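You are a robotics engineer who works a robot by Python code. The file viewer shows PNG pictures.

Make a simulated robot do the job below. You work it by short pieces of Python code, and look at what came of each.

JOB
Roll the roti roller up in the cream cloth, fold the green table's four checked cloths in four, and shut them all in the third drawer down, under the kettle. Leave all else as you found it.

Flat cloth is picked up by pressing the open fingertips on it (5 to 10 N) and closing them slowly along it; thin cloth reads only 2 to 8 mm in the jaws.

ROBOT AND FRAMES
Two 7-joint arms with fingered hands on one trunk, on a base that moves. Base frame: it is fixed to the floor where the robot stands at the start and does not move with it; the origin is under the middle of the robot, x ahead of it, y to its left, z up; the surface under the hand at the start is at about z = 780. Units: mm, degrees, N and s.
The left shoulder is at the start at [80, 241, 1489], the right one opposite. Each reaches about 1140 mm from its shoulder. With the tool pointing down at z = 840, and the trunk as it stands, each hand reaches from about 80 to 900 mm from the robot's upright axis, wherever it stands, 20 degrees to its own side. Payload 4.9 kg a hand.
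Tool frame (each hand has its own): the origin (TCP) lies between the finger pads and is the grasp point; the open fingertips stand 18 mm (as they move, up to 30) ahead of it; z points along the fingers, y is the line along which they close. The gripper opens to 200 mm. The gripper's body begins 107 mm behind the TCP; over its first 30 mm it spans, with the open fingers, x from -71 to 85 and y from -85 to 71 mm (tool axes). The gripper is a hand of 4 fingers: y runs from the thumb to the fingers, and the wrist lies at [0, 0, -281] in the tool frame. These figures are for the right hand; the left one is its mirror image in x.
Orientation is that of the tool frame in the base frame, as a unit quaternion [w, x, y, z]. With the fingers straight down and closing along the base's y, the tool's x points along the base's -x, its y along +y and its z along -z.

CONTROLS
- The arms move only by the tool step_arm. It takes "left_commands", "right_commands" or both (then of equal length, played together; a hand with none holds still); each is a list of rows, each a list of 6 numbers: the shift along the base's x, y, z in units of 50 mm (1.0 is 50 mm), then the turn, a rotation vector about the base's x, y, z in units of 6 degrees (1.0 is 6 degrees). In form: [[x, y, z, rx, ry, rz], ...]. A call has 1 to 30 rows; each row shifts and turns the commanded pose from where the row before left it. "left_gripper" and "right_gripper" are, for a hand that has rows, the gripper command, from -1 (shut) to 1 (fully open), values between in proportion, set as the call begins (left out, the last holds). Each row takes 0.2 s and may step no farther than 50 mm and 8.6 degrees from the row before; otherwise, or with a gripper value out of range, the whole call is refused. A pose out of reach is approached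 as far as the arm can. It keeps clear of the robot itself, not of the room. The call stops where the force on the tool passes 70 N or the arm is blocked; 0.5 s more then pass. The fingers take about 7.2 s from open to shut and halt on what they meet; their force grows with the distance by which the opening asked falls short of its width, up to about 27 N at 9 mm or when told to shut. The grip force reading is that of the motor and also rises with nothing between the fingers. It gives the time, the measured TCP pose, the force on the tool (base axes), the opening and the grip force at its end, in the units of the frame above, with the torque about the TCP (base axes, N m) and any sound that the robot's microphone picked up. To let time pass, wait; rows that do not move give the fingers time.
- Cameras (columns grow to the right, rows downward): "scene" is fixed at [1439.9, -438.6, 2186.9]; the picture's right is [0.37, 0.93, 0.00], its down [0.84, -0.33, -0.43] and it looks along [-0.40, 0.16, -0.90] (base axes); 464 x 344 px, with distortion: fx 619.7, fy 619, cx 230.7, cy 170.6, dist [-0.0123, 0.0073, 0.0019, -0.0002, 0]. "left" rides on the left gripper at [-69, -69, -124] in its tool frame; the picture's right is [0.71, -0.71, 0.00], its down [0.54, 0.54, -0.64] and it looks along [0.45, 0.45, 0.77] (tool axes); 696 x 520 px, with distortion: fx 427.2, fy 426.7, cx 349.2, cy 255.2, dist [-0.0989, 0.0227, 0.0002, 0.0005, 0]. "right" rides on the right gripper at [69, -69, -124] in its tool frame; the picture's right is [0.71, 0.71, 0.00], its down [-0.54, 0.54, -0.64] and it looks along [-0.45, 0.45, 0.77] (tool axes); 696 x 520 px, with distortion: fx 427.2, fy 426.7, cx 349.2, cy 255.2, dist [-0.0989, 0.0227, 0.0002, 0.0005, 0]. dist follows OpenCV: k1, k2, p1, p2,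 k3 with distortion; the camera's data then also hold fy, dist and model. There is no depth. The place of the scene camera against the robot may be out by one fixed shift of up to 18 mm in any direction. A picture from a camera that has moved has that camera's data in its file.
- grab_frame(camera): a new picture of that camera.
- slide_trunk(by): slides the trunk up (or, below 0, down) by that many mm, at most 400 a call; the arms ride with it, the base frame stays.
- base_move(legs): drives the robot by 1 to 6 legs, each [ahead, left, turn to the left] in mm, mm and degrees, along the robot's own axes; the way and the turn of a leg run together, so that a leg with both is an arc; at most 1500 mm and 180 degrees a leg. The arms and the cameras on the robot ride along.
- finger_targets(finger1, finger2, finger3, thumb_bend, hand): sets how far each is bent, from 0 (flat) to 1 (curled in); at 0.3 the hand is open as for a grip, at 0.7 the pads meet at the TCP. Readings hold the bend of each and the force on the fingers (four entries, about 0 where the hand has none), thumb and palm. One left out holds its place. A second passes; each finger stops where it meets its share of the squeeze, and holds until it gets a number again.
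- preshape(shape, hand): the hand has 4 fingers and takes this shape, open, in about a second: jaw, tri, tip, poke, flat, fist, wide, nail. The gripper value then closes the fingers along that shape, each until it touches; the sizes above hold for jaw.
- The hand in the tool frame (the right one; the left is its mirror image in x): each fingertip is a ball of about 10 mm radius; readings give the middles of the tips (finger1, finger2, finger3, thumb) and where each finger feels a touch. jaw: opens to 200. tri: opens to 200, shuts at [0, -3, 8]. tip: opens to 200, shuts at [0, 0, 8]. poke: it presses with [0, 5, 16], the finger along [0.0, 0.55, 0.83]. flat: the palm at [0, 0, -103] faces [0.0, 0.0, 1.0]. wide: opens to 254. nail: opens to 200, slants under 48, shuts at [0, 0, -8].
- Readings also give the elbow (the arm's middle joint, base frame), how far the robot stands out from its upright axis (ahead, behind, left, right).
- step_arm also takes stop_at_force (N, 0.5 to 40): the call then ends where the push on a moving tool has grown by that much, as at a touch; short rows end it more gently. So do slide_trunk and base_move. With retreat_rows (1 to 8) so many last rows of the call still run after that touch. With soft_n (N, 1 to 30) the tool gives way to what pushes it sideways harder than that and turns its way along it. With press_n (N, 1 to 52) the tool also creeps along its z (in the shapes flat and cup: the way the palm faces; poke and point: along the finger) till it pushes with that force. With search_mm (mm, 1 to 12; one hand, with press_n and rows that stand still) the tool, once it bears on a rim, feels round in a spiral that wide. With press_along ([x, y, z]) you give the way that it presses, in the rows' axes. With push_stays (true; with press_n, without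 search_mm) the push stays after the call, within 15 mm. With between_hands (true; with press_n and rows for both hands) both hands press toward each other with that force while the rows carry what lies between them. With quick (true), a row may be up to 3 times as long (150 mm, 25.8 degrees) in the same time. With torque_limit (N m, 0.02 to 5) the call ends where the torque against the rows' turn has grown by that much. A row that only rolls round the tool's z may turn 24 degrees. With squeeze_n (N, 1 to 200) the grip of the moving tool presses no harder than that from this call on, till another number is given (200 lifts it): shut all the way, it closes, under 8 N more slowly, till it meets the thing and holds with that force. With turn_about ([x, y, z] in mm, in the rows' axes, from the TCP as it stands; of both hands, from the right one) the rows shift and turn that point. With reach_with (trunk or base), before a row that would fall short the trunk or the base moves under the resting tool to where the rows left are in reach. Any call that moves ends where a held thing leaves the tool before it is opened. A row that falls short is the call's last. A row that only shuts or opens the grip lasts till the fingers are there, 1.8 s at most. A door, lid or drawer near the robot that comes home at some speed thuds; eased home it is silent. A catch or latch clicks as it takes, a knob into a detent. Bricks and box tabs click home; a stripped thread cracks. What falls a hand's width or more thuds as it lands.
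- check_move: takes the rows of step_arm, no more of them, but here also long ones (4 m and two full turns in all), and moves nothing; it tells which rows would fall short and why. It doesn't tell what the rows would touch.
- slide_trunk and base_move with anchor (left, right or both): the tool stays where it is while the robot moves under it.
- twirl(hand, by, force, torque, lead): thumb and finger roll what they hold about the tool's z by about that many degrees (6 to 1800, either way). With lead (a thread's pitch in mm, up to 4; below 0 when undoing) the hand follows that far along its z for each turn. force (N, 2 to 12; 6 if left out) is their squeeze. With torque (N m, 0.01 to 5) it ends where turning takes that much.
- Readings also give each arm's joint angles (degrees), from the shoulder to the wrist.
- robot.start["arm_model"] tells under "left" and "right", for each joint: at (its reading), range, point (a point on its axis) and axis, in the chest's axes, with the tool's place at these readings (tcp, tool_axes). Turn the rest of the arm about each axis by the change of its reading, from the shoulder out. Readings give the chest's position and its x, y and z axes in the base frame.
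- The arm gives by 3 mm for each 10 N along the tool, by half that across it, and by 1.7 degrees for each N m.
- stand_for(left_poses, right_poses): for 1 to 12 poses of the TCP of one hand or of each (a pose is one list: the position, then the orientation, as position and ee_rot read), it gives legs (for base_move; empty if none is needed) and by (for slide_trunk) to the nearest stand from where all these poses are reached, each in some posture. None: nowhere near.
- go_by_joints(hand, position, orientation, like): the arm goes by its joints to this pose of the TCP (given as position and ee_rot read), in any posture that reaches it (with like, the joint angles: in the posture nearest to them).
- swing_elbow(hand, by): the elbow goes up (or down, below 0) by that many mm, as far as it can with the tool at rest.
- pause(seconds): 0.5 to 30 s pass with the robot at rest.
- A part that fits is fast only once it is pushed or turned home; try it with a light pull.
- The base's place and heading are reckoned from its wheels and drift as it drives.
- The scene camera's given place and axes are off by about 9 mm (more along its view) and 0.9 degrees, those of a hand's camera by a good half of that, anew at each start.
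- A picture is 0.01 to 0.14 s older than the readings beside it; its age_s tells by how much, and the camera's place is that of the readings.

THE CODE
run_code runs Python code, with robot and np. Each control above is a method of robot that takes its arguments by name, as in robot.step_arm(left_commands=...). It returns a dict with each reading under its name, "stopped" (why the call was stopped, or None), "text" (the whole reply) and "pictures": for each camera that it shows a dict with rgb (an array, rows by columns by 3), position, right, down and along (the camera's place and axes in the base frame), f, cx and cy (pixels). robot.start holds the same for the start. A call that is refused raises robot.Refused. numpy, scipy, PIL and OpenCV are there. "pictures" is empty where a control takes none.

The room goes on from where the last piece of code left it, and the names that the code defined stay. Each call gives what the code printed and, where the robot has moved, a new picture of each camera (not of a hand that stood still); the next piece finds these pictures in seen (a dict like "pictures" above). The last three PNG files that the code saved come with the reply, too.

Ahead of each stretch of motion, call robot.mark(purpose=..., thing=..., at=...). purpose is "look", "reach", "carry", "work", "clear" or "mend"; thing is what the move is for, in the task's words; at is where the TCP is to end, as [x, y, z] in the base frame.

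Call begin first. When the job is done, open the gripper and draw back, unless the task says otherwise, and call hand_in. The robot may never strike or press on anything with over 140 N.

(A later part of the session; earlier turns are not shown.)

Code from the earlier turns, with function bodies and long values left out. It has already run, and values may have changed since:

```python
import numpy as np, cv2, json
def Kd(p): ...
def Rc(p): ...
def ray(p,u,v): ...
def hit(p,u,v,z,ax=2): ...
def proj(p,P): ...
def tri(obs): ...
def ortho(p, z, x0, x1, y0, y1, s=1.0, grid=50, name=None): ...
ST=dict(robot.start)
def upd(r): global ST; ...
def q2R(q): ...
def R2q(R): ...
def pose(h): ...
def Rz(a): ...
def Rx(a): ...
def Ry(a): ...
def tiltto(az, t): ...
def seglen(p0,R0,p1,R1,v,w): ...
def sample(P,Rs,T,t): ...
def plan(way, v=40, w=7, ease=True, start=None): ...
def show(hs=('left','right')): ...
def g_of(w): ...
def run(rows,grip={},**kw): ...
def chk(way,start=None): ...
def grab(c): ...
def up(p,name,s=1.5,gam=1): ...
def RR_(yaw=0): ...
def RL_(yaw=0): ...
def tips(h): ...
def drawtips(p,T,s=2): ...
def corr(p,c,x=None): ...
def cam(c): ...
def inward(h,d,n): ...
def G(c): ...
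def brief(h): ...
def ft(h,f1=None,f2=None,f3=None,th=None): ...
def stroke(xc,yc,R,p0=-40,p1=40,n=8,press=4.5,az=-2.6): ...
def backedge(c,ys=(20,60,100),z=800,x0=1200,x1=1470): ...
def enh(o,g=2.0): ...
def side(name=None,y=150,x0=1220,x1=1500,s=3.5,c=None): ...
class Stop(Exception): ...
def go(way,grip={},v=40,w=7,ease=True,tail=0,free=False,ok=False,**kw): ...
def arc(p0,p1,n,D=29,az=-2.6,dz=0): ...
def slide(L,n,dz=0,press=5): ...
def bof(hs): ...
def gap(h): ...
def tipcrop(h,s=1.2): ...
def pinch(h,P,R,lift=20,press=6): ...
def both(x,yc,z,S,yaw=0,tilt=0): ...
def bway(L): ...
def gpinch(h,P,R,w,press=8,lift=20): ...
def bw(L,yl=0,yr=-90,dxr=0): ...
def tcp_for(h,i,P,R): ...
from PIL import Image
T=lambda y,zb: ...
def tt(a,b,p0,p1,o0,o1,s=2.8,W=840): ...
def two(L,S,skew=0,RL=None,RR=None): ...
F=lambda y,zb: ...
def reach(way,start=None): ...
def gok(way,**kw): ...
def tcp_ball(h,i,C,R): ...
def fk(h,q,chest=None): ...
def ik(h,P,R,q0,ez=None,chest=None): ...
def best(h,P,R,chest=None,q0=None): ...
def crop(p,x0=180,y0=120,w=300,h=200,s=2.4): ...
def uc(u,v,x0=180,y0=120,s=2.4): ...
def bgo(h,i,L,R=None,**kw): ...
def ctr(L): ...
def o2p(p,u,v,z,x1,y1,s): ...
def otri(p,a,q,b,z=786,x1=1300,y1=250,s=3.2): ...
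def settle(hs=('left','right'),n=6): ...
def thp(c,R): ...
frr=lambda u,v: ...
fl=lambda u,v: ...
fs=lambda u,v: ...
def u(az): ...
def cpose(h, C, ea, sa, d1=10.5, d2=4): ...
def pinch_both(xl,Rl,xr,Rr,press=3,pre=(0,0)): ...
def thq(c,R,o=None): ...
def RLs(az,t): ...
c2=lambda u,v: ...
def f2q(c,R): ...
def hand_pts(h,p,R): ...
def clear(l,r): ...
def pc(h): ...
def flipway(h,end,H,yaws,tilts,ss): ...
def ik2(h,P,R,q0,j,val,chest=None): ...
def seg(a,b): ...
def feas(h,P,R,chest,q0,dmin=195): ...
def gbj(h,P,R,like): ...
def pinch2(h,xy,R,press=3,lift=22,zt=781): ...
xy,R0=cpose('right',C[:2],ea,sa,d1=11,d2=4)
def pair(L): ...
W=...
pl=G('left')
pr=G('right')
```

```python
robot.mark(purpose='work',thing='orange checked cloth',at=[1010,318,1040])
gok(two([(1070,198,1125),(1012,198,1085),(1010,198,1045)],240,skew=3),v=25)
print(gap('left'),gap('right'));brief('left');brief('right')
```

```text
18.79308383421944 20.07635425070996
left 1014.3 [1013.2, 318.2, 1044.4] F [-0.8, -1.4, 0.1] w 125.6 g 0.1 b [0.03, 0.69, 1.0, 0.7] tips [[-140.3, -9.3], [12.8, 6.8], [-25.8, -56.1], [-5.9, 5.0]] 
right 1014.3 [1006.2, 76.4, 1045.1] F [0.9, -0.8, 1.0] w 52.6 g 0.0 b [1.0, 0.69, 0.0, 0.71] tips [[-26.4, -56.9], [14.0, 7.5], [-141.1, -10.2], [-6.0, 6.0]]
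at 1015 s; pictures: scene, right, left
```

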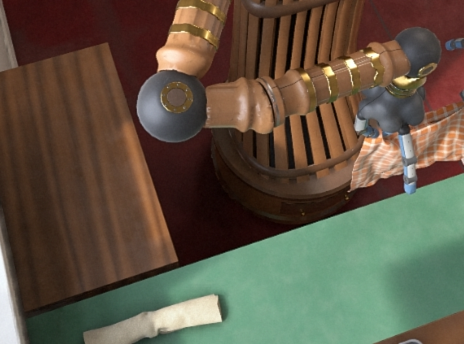

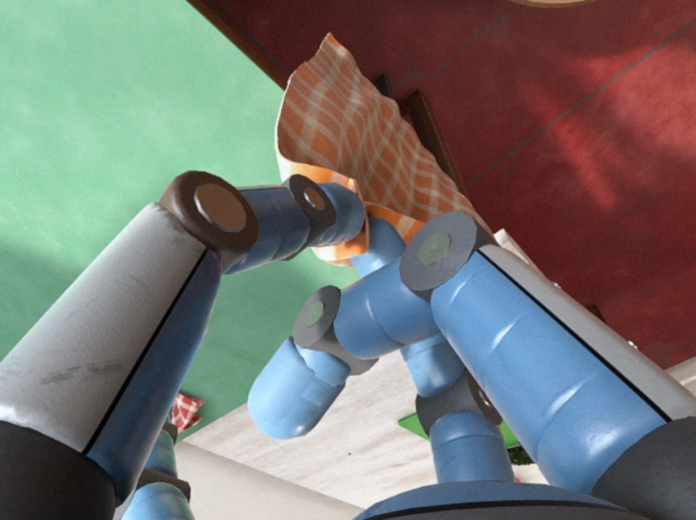

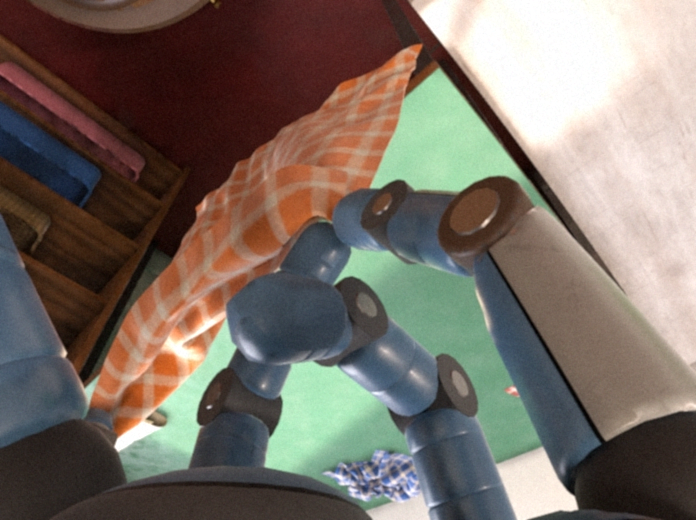

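```python
pl=G('left');pr=G('right')
Image.fromarray(crop(pl,80,30,360,420,2.6)).save('l.png')
Image.fromarray(crop(pr,250,20,300,280,3)).save('r.png')
```

```text
at 1017 s; pictures: l.png, r.png
```

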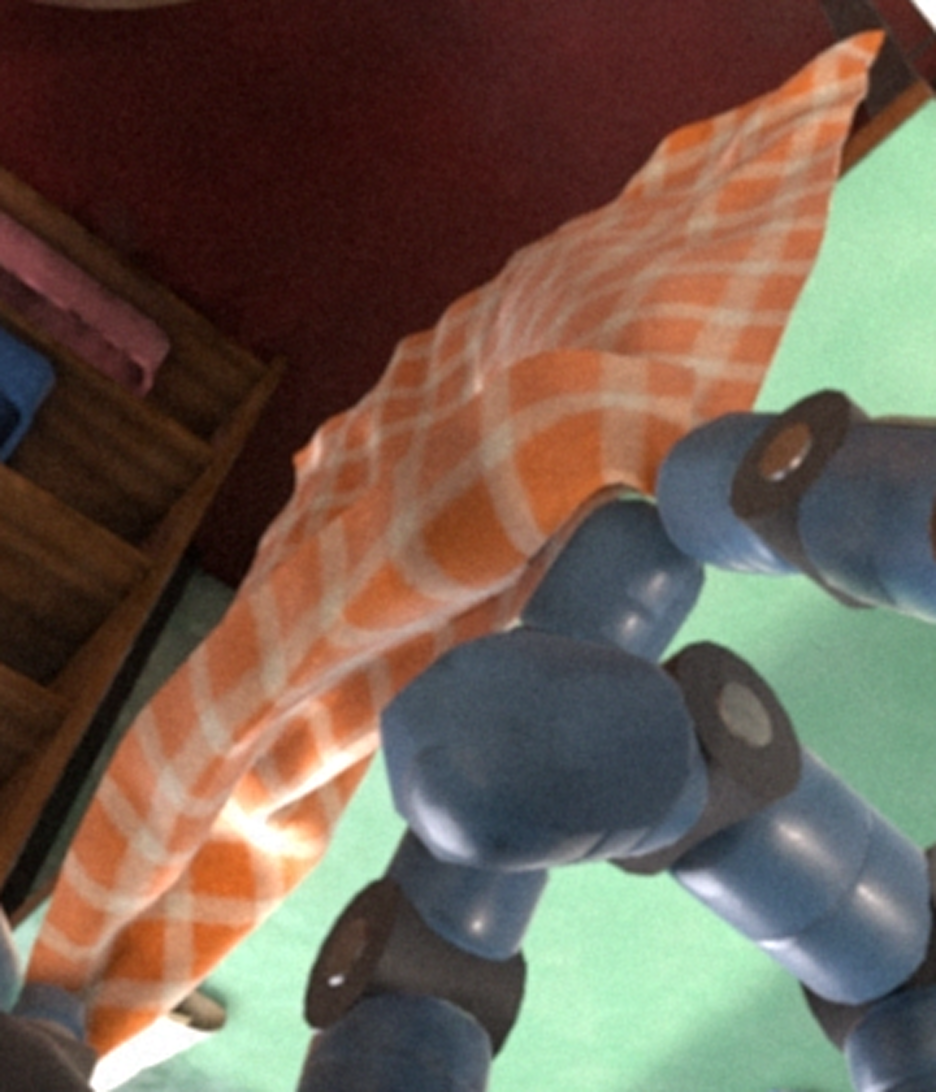

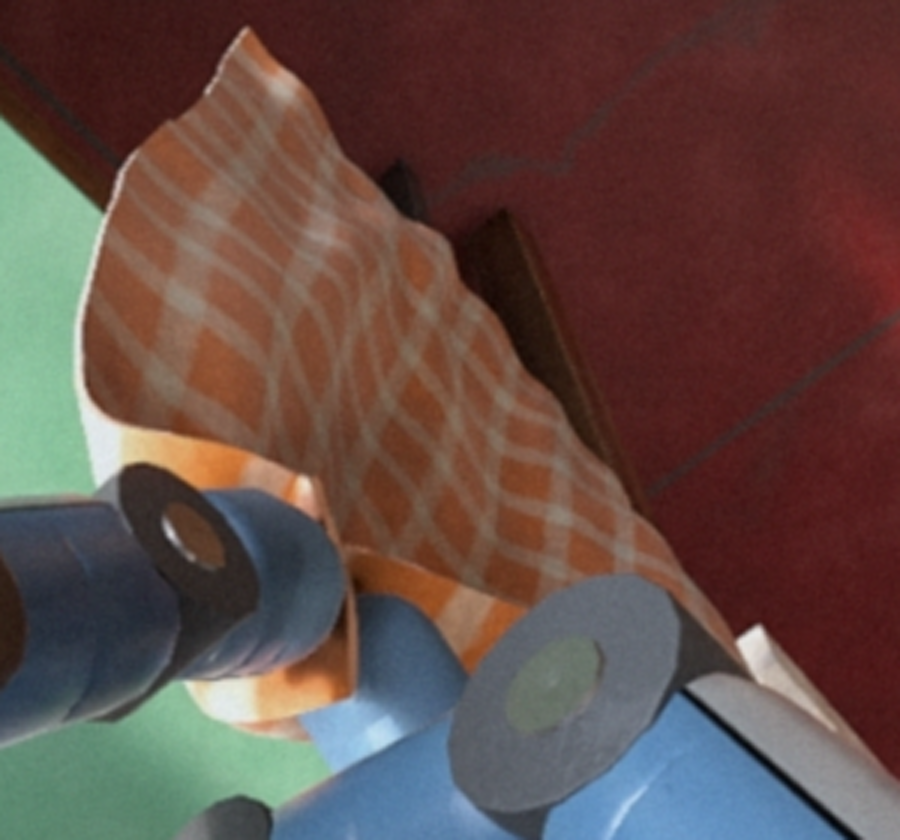

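```python
robot.mark(purpose='work',thing='orange checked cloth',at=[1290,320,878])
gok(two([(1072,200,1035),(1127,200,1005),(1185,200,952),(1235,200,903),(1265,200,882),(1295,200,878)],240,skew=-2),v=20)
print(gap('left'),gap('right'))
def views(z=783,x0=1020,x1=1340,y0=10,y1=400,s=2,cams=('scene','left','right')):
    P={c:G(c) for c in cams}
    for c in cams: Image.fromarray(ortho(P[c],z,x0,x1,y0,y1,s,50)).save(c[0]+'.png')
    return P
P=views()
```

```text
18.79308383421944 20.07635425070996
at 1022 s; pictures: scene, right, left, s.png, l.png, r.png
```

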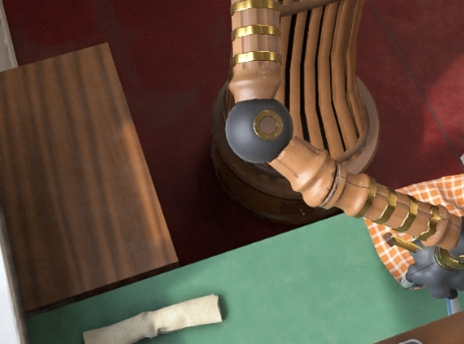

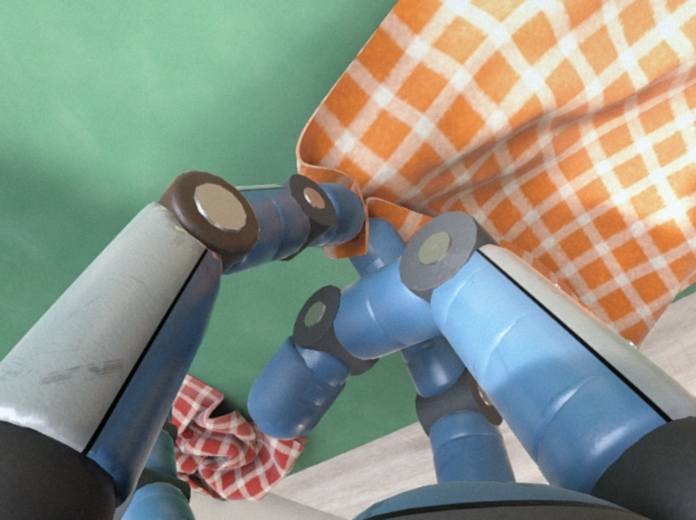

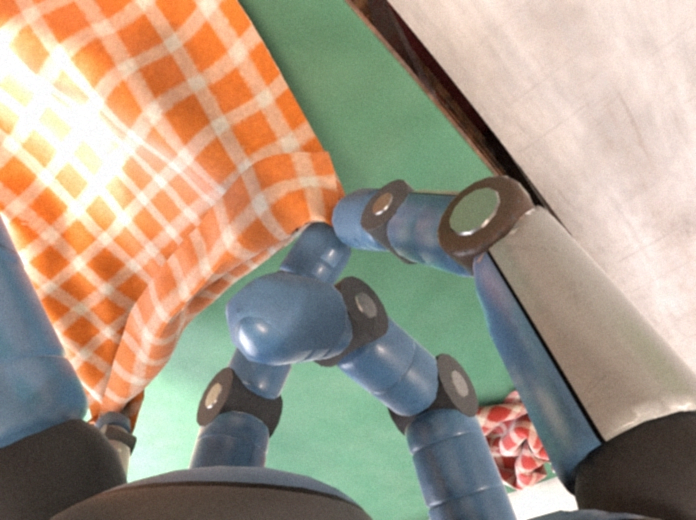

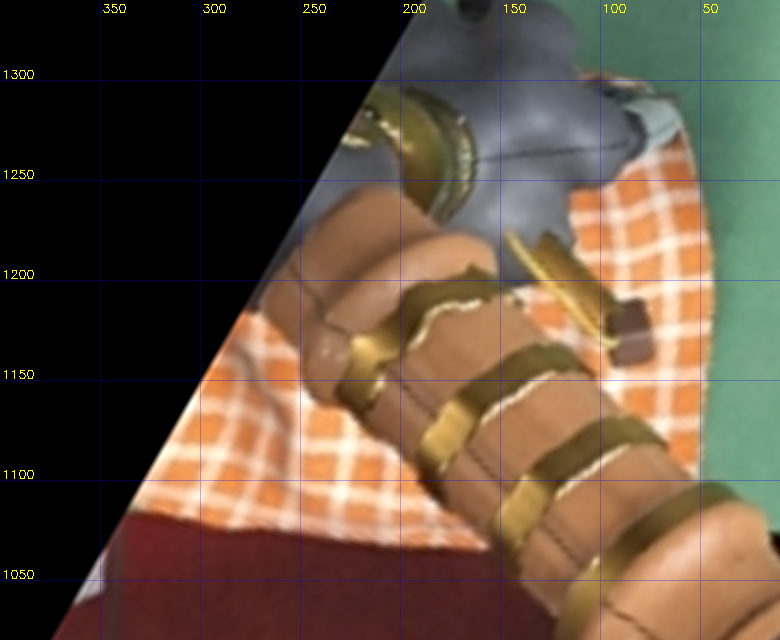

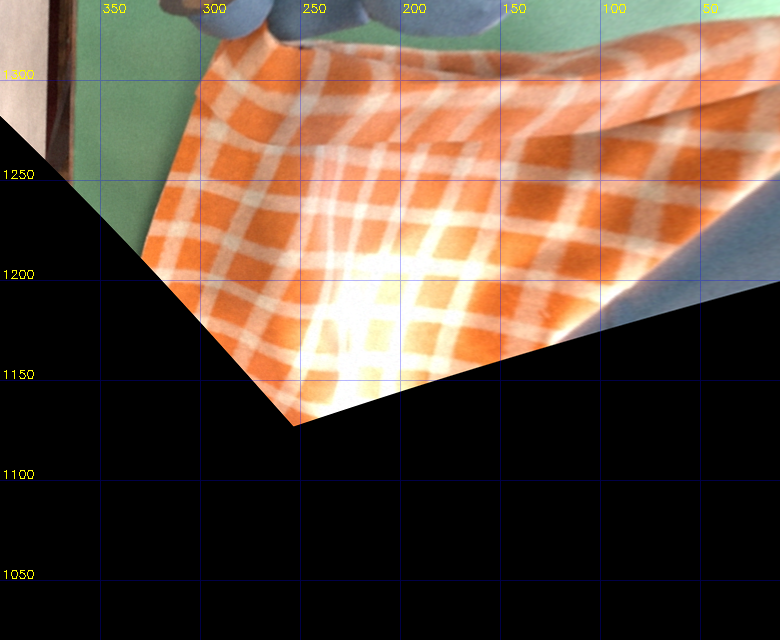

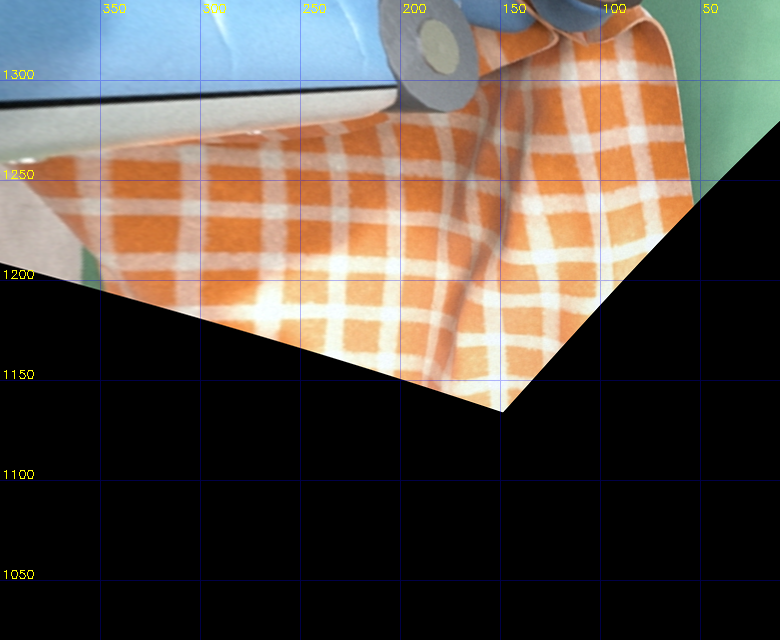

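```python
robot.mark(purpose='mend',thing='orange checked cloth',at=[1285,322,850])
gok(two([(1235,202,915),(1160,202,990),(1075,202,1050),(1030,202,1055)],242,skew=-4),v=30)
gok(two([(1075,202,1030),(1130,202,995),(1190,202,935),(1245,202,875),(1275,202,850),(1288,202,845)],242,skew=-4),v=20)
print(gap('left'),gap('right'))
P=views(cams=('scene',),x0=1020,x1=1220,s=2.5)
```

```text
18.79308383421944 20.07635425070996
at 1030 s; pictures: scene, right, left, s.png
```

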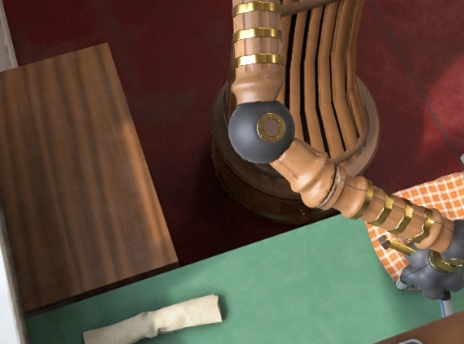

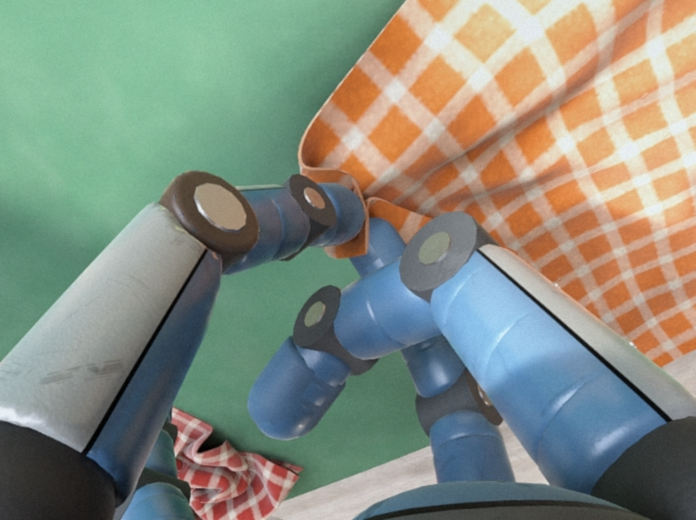

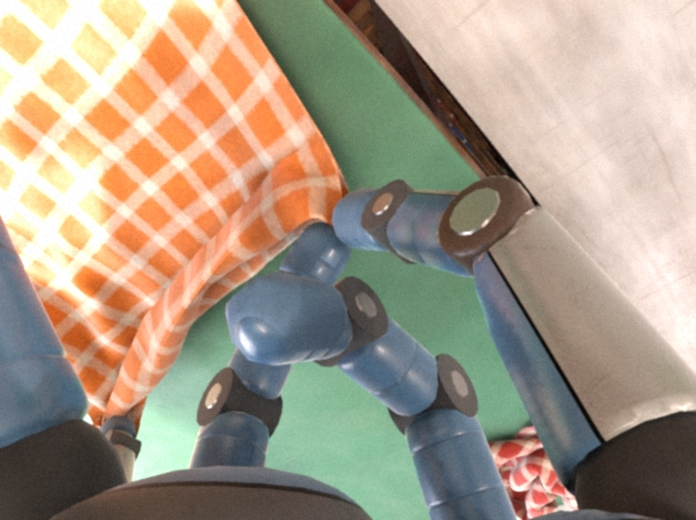

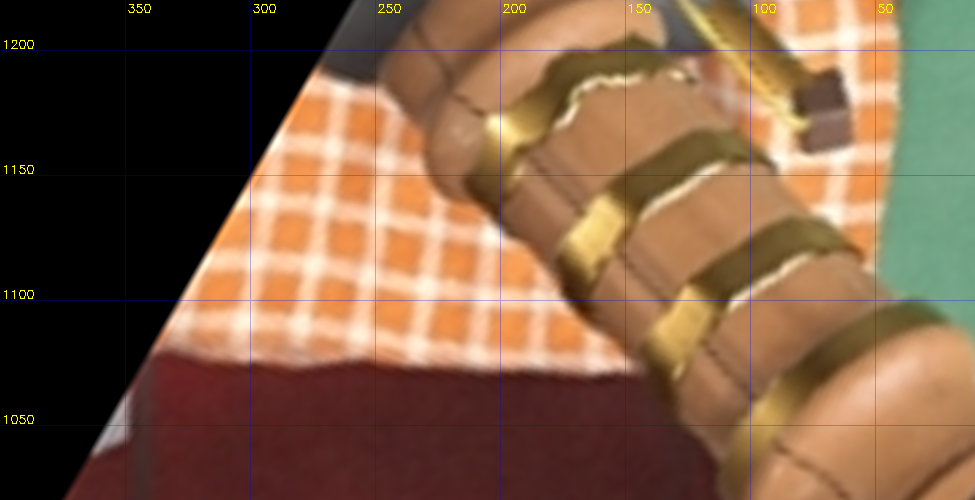

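```python
robot.mark(purpose='work',thing='orange checked cloth',at=[1310,322,843])
def hemview(y0=100,y1=360,x0=1040,x1=1140,s=4): return ortho(G('scene'),783,x0,x1,y0,y1,s,25)
fr=[hemview()]
gok(two([(1300,202,844)],242,skew=-4),v=8);fr.append(hemview())
Image.fromarray(np.vstack(fr)).save('s.png')
```

```text
at 1032 s; pictures: scene, right, left, s.png
```

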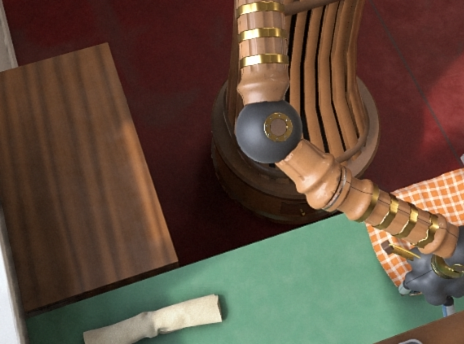

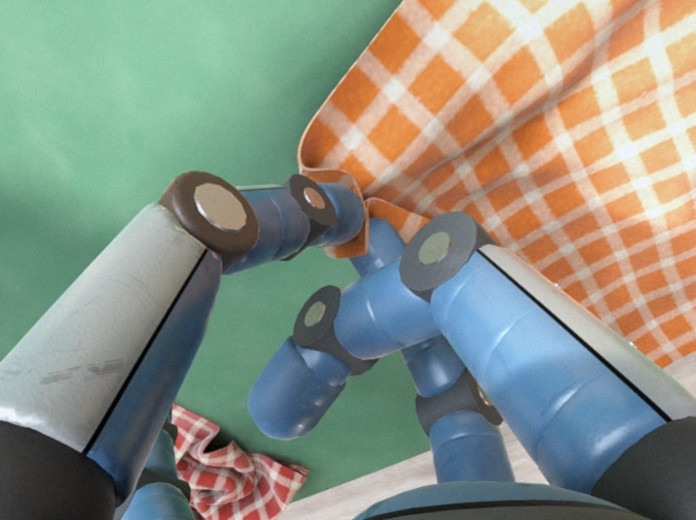

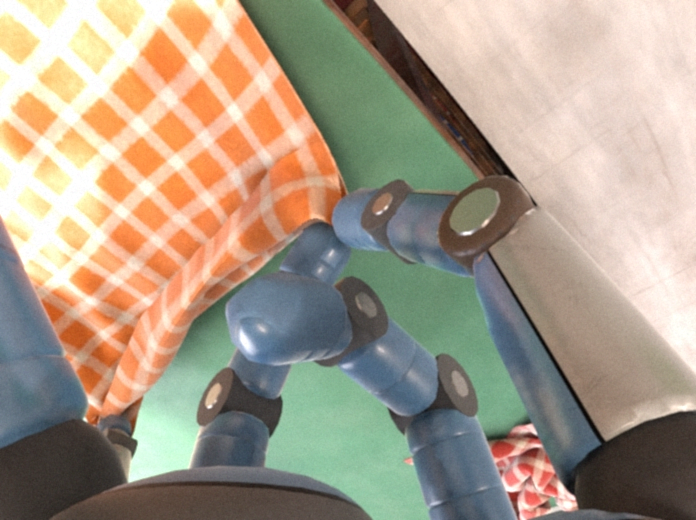

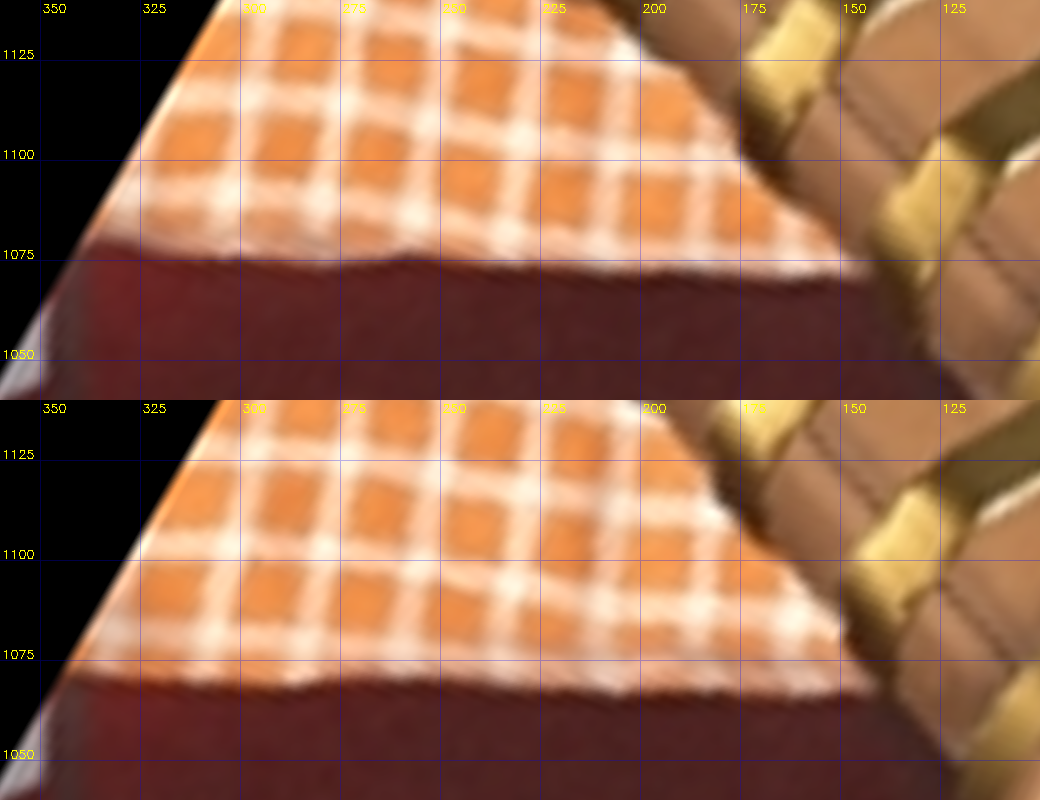

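```python
P=views(cams=('scene','right'),x0=1040,x1=1320,y0=0,y1=360,s=2.8)
```

```text
at 1032 s; pictures: s.png, r.png
```

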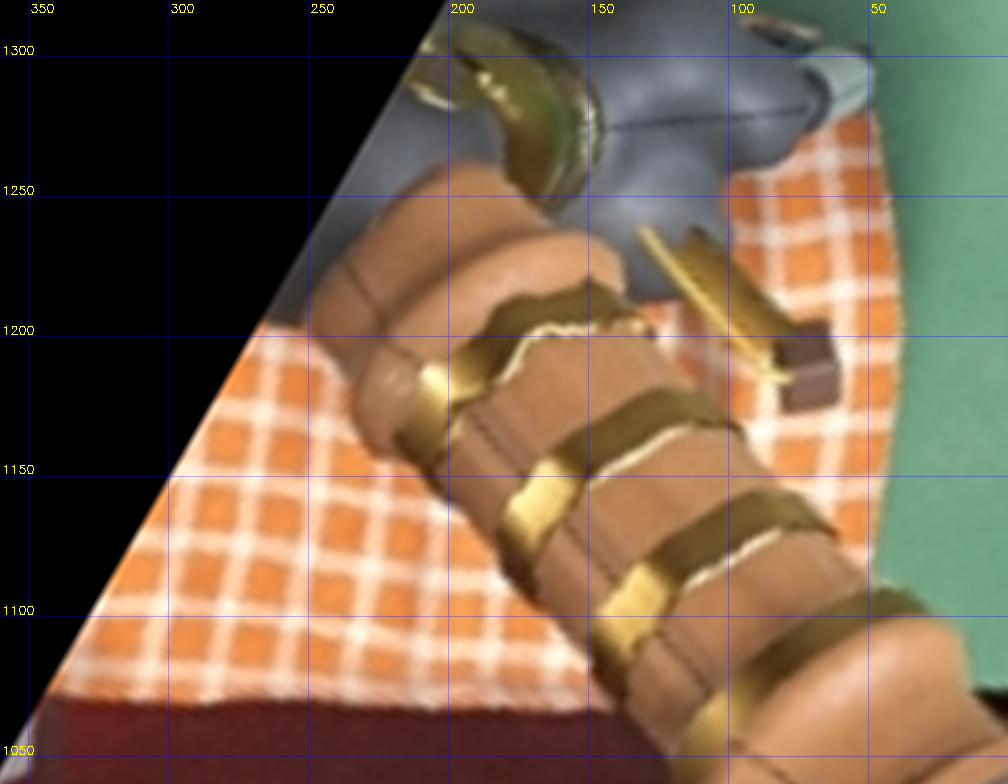

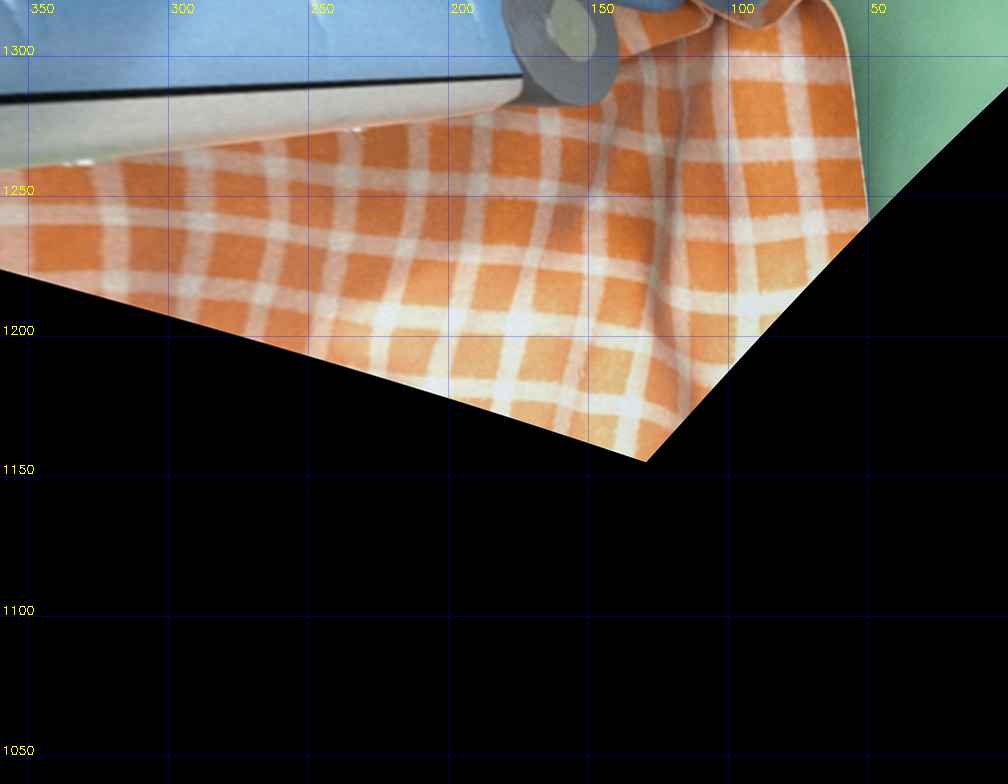

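```python
fr=[hemview(y0=20,x1=1190,s=3)]
pr_=pose('right')[0];pl_=pose('left')[0]
gok({'right':[(pr_+[21,1,-1],None)]},v=6);fr.append(hemview(y0=20,x1=1190,s=3))
Image.fromarray(np.vstack(fr)).save('s.png');print(gap('left'),gap('right'),pose('right')[0],pl_)
```

```text
18.79308383421944 20.07635425070996 [1324.3   82.2  842.6] [1296.4  322.4  843.6]
at 1033 s; pictures: scene, right, s.png
```

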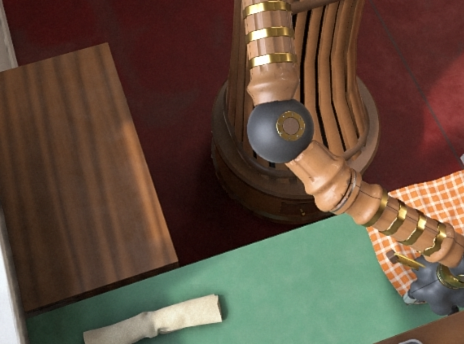

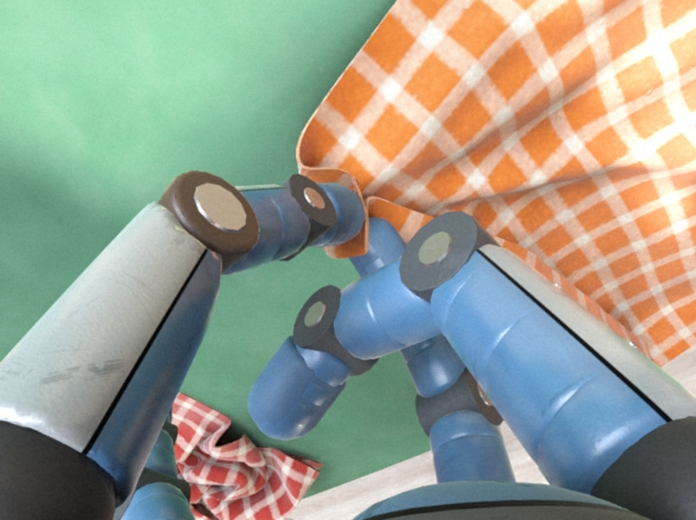

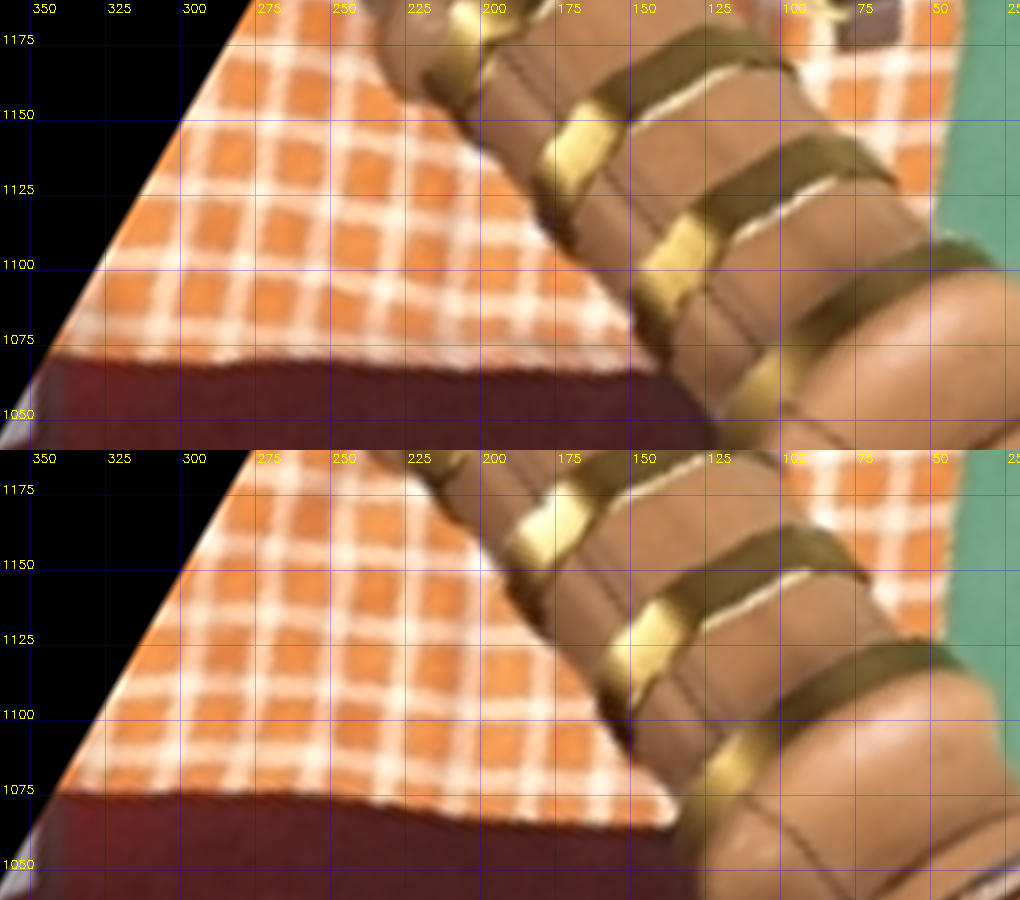

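```python
robot.mark(purpose='work',thing='orange checked cloth',at=[1108,328,802])
TL=lambda t: tiltto(180,t)*RL_(0)
W={'left':[((1275,323,885),TL(0)),((1228,324,898),TL(8)),((1168,325,875),TL(16)),((1118,326,843),TL(20))],
   'right':[((1290,83,888),RR_(0)),((1222,84,903),RR_(0)),((1150,85,878),RR_(0)),((1092,85,843),RR_(0))]}
gok(W,v=18)
print(gap('left'),gap('right'))
P=views(x0=1020,x1=1280,y0=10,y1=400,s=2.5)
```

```text
18.79308383421944 20.07635425070996
at 1037 s; pictures: scene, right, left, s.png, l.png, r.png
```

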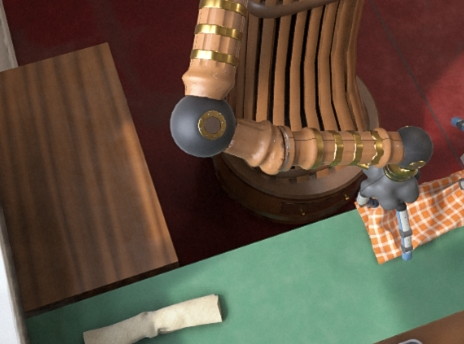

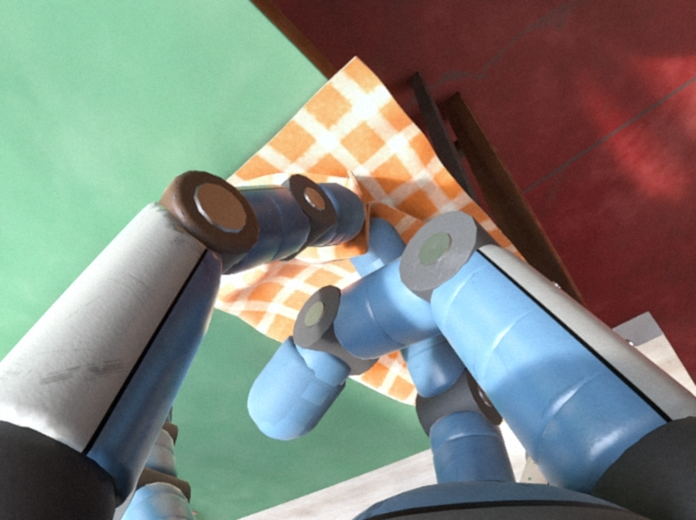

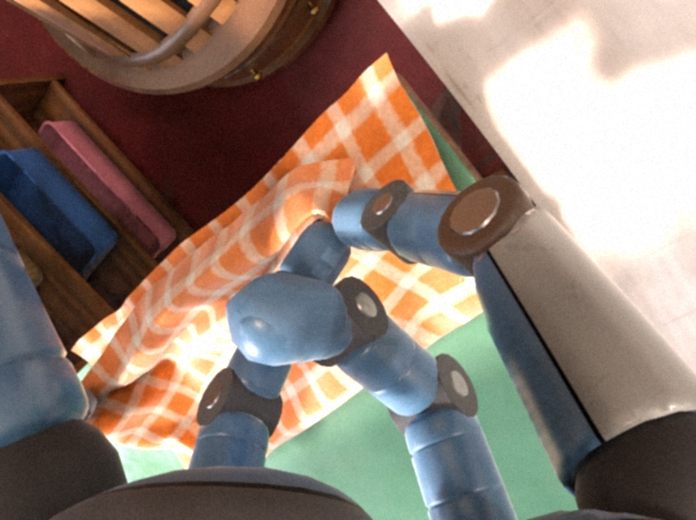

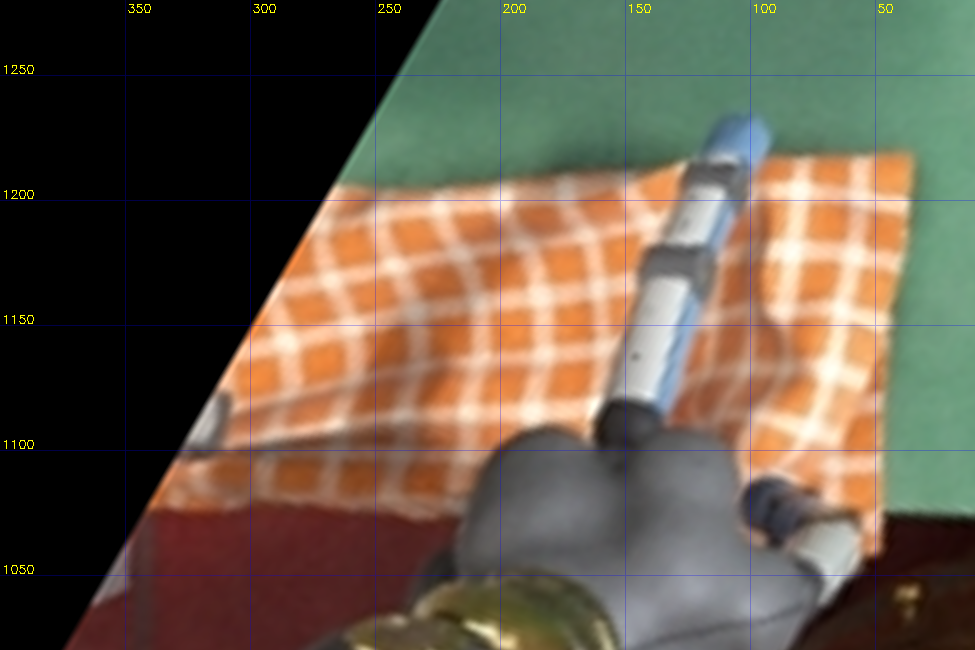

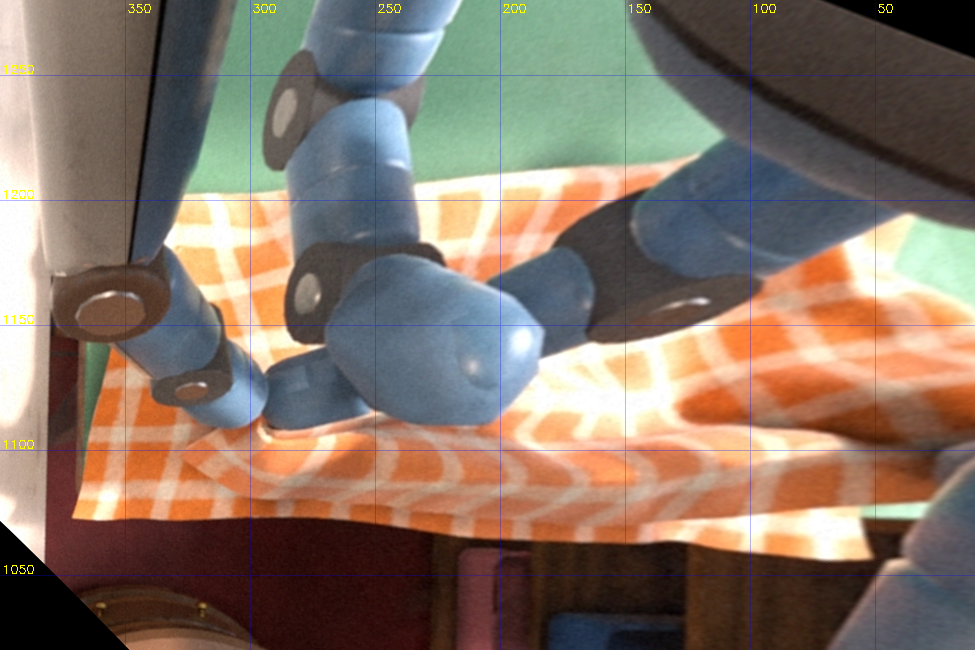

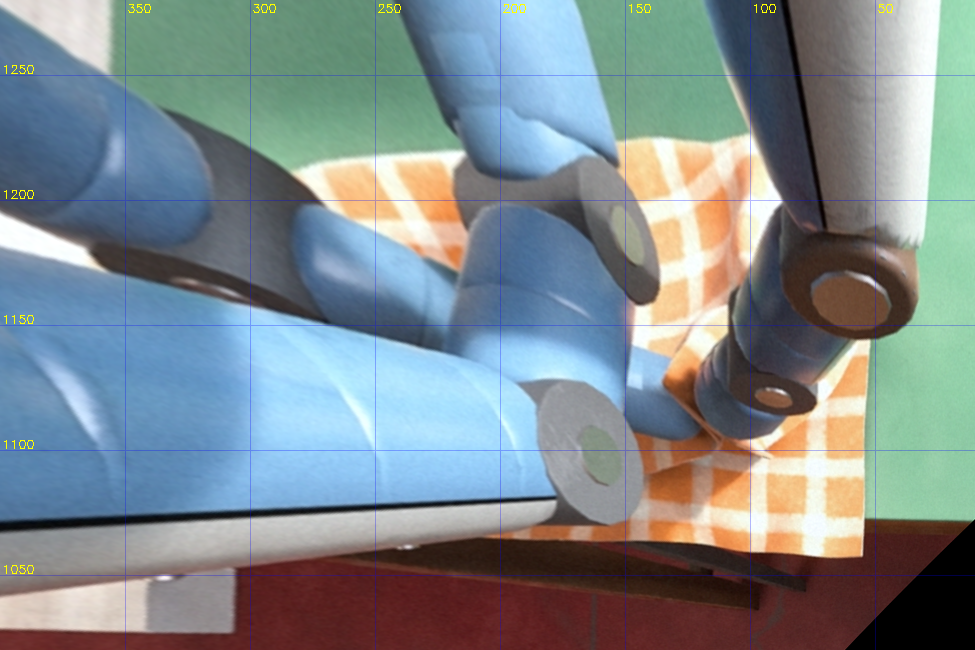

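```python
W={'left':[((1124,332,826),TL(15)),((1127,336,812),TL(8)),((1124,337,803),TL(4))],
   'right':[((1082,90,826),RR_(0)),((1073,92,812),RR_(0)),((1072,93,802.5),RR_(0))]}
gok(W,v=7,w=4)
brief('left');brief('right')
P=views(x0=1020,x1=1280,y0=10,y1=400,s=2.5,cams=('scene','left'))
```

```text
left 1039.0 [1124.1, 337.3, 803.3] F [-0.9, -0.7, 0.2] w 125.6 g 0.0 b [0.03, 0.69, 1.0, 0.7] tips [[-140.3, -9.3], [12.8, 6.8], [-25.8, -56.1], [-5.9, 5.0]] 
right 1039.0 [1071.9, 92.3, 802.7] F [1.2, -0.2, 0.9] w 52.6 g 0.1 b [1.0, 0.69, 0.0, 0.71] tips [[-26.4, -56.9], [14.0, 7.5], [-141.1, -10.2], [-6.0, 6.0]]
at 1039 s; pictures: scene, right, left, s.png, l.png
```

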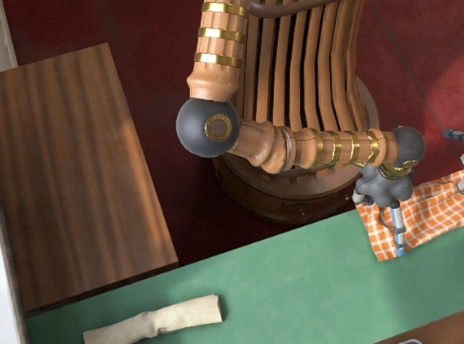

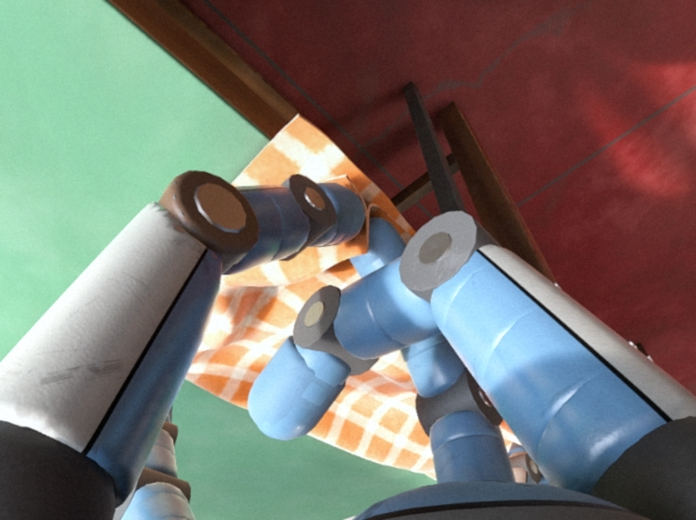

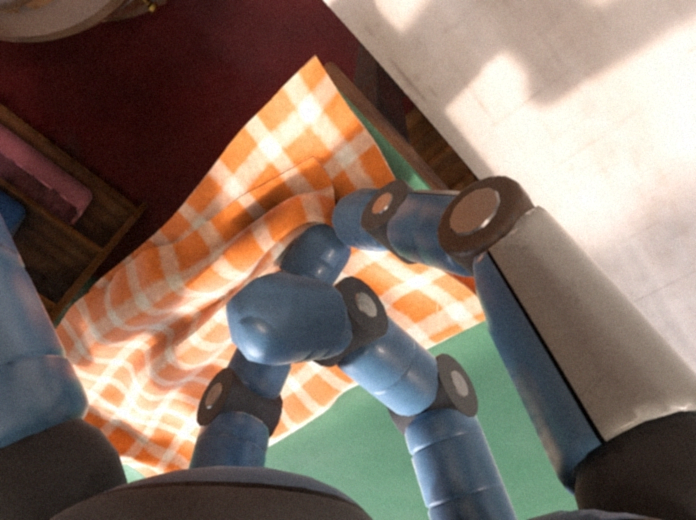

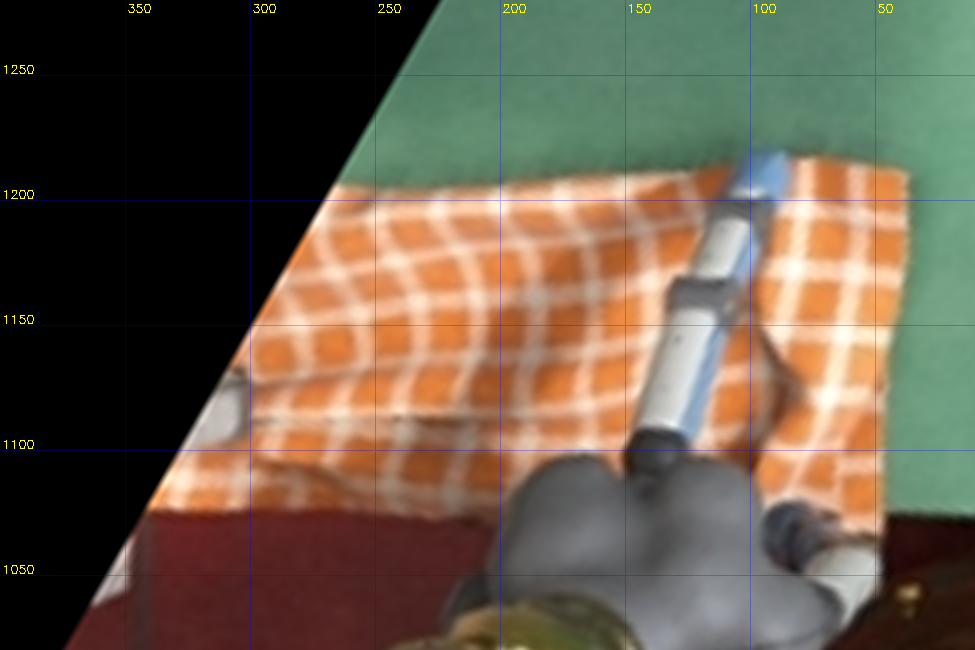

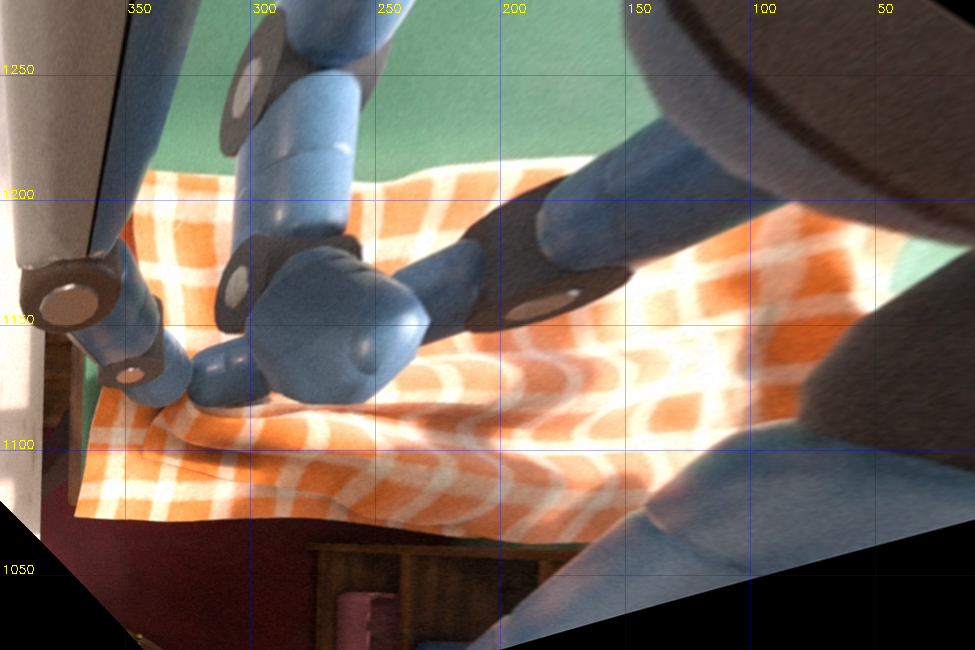

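```python
robot.mark(purpose='clear',thing='orange checked cloth',at=[1124,337,850])
ft('left',None,.68,None,.56);ft('right',None,.68,None,.56)
gok({'left':[((1126,337,850),RL_(0))],'right':[((1074,92,850),RR_(0))]},v=15)
P=views(x0=1020,x1=1280,y0=10,y1=400,s=2.5)
```

```text
left 1040.3 [1123.9, 337.2, 802.6] F [-0.9, -0.9, -0.2] w 131.8 g 0.0 b [0.03, 0.68, 1.0, 0.57] tips [[-140.3, -9.3], [14.6, 7.7], [-25.8, -56.1], [-41.9, 8.5]] 
right 1041.6 [1072.0, 92.3, 802.9] F [1.2, -0.5, 0.8] w 66.6 g 0.1 b [1.0, 0.68, 0.0, 0.56] tips [[-26.4, -56.9], [14.7, 8.5], [-141.1, -10.2], [-43.2, 6.4]]
at 1044 s; pictures: scene, right, left, s.png, l.png, r.png
```

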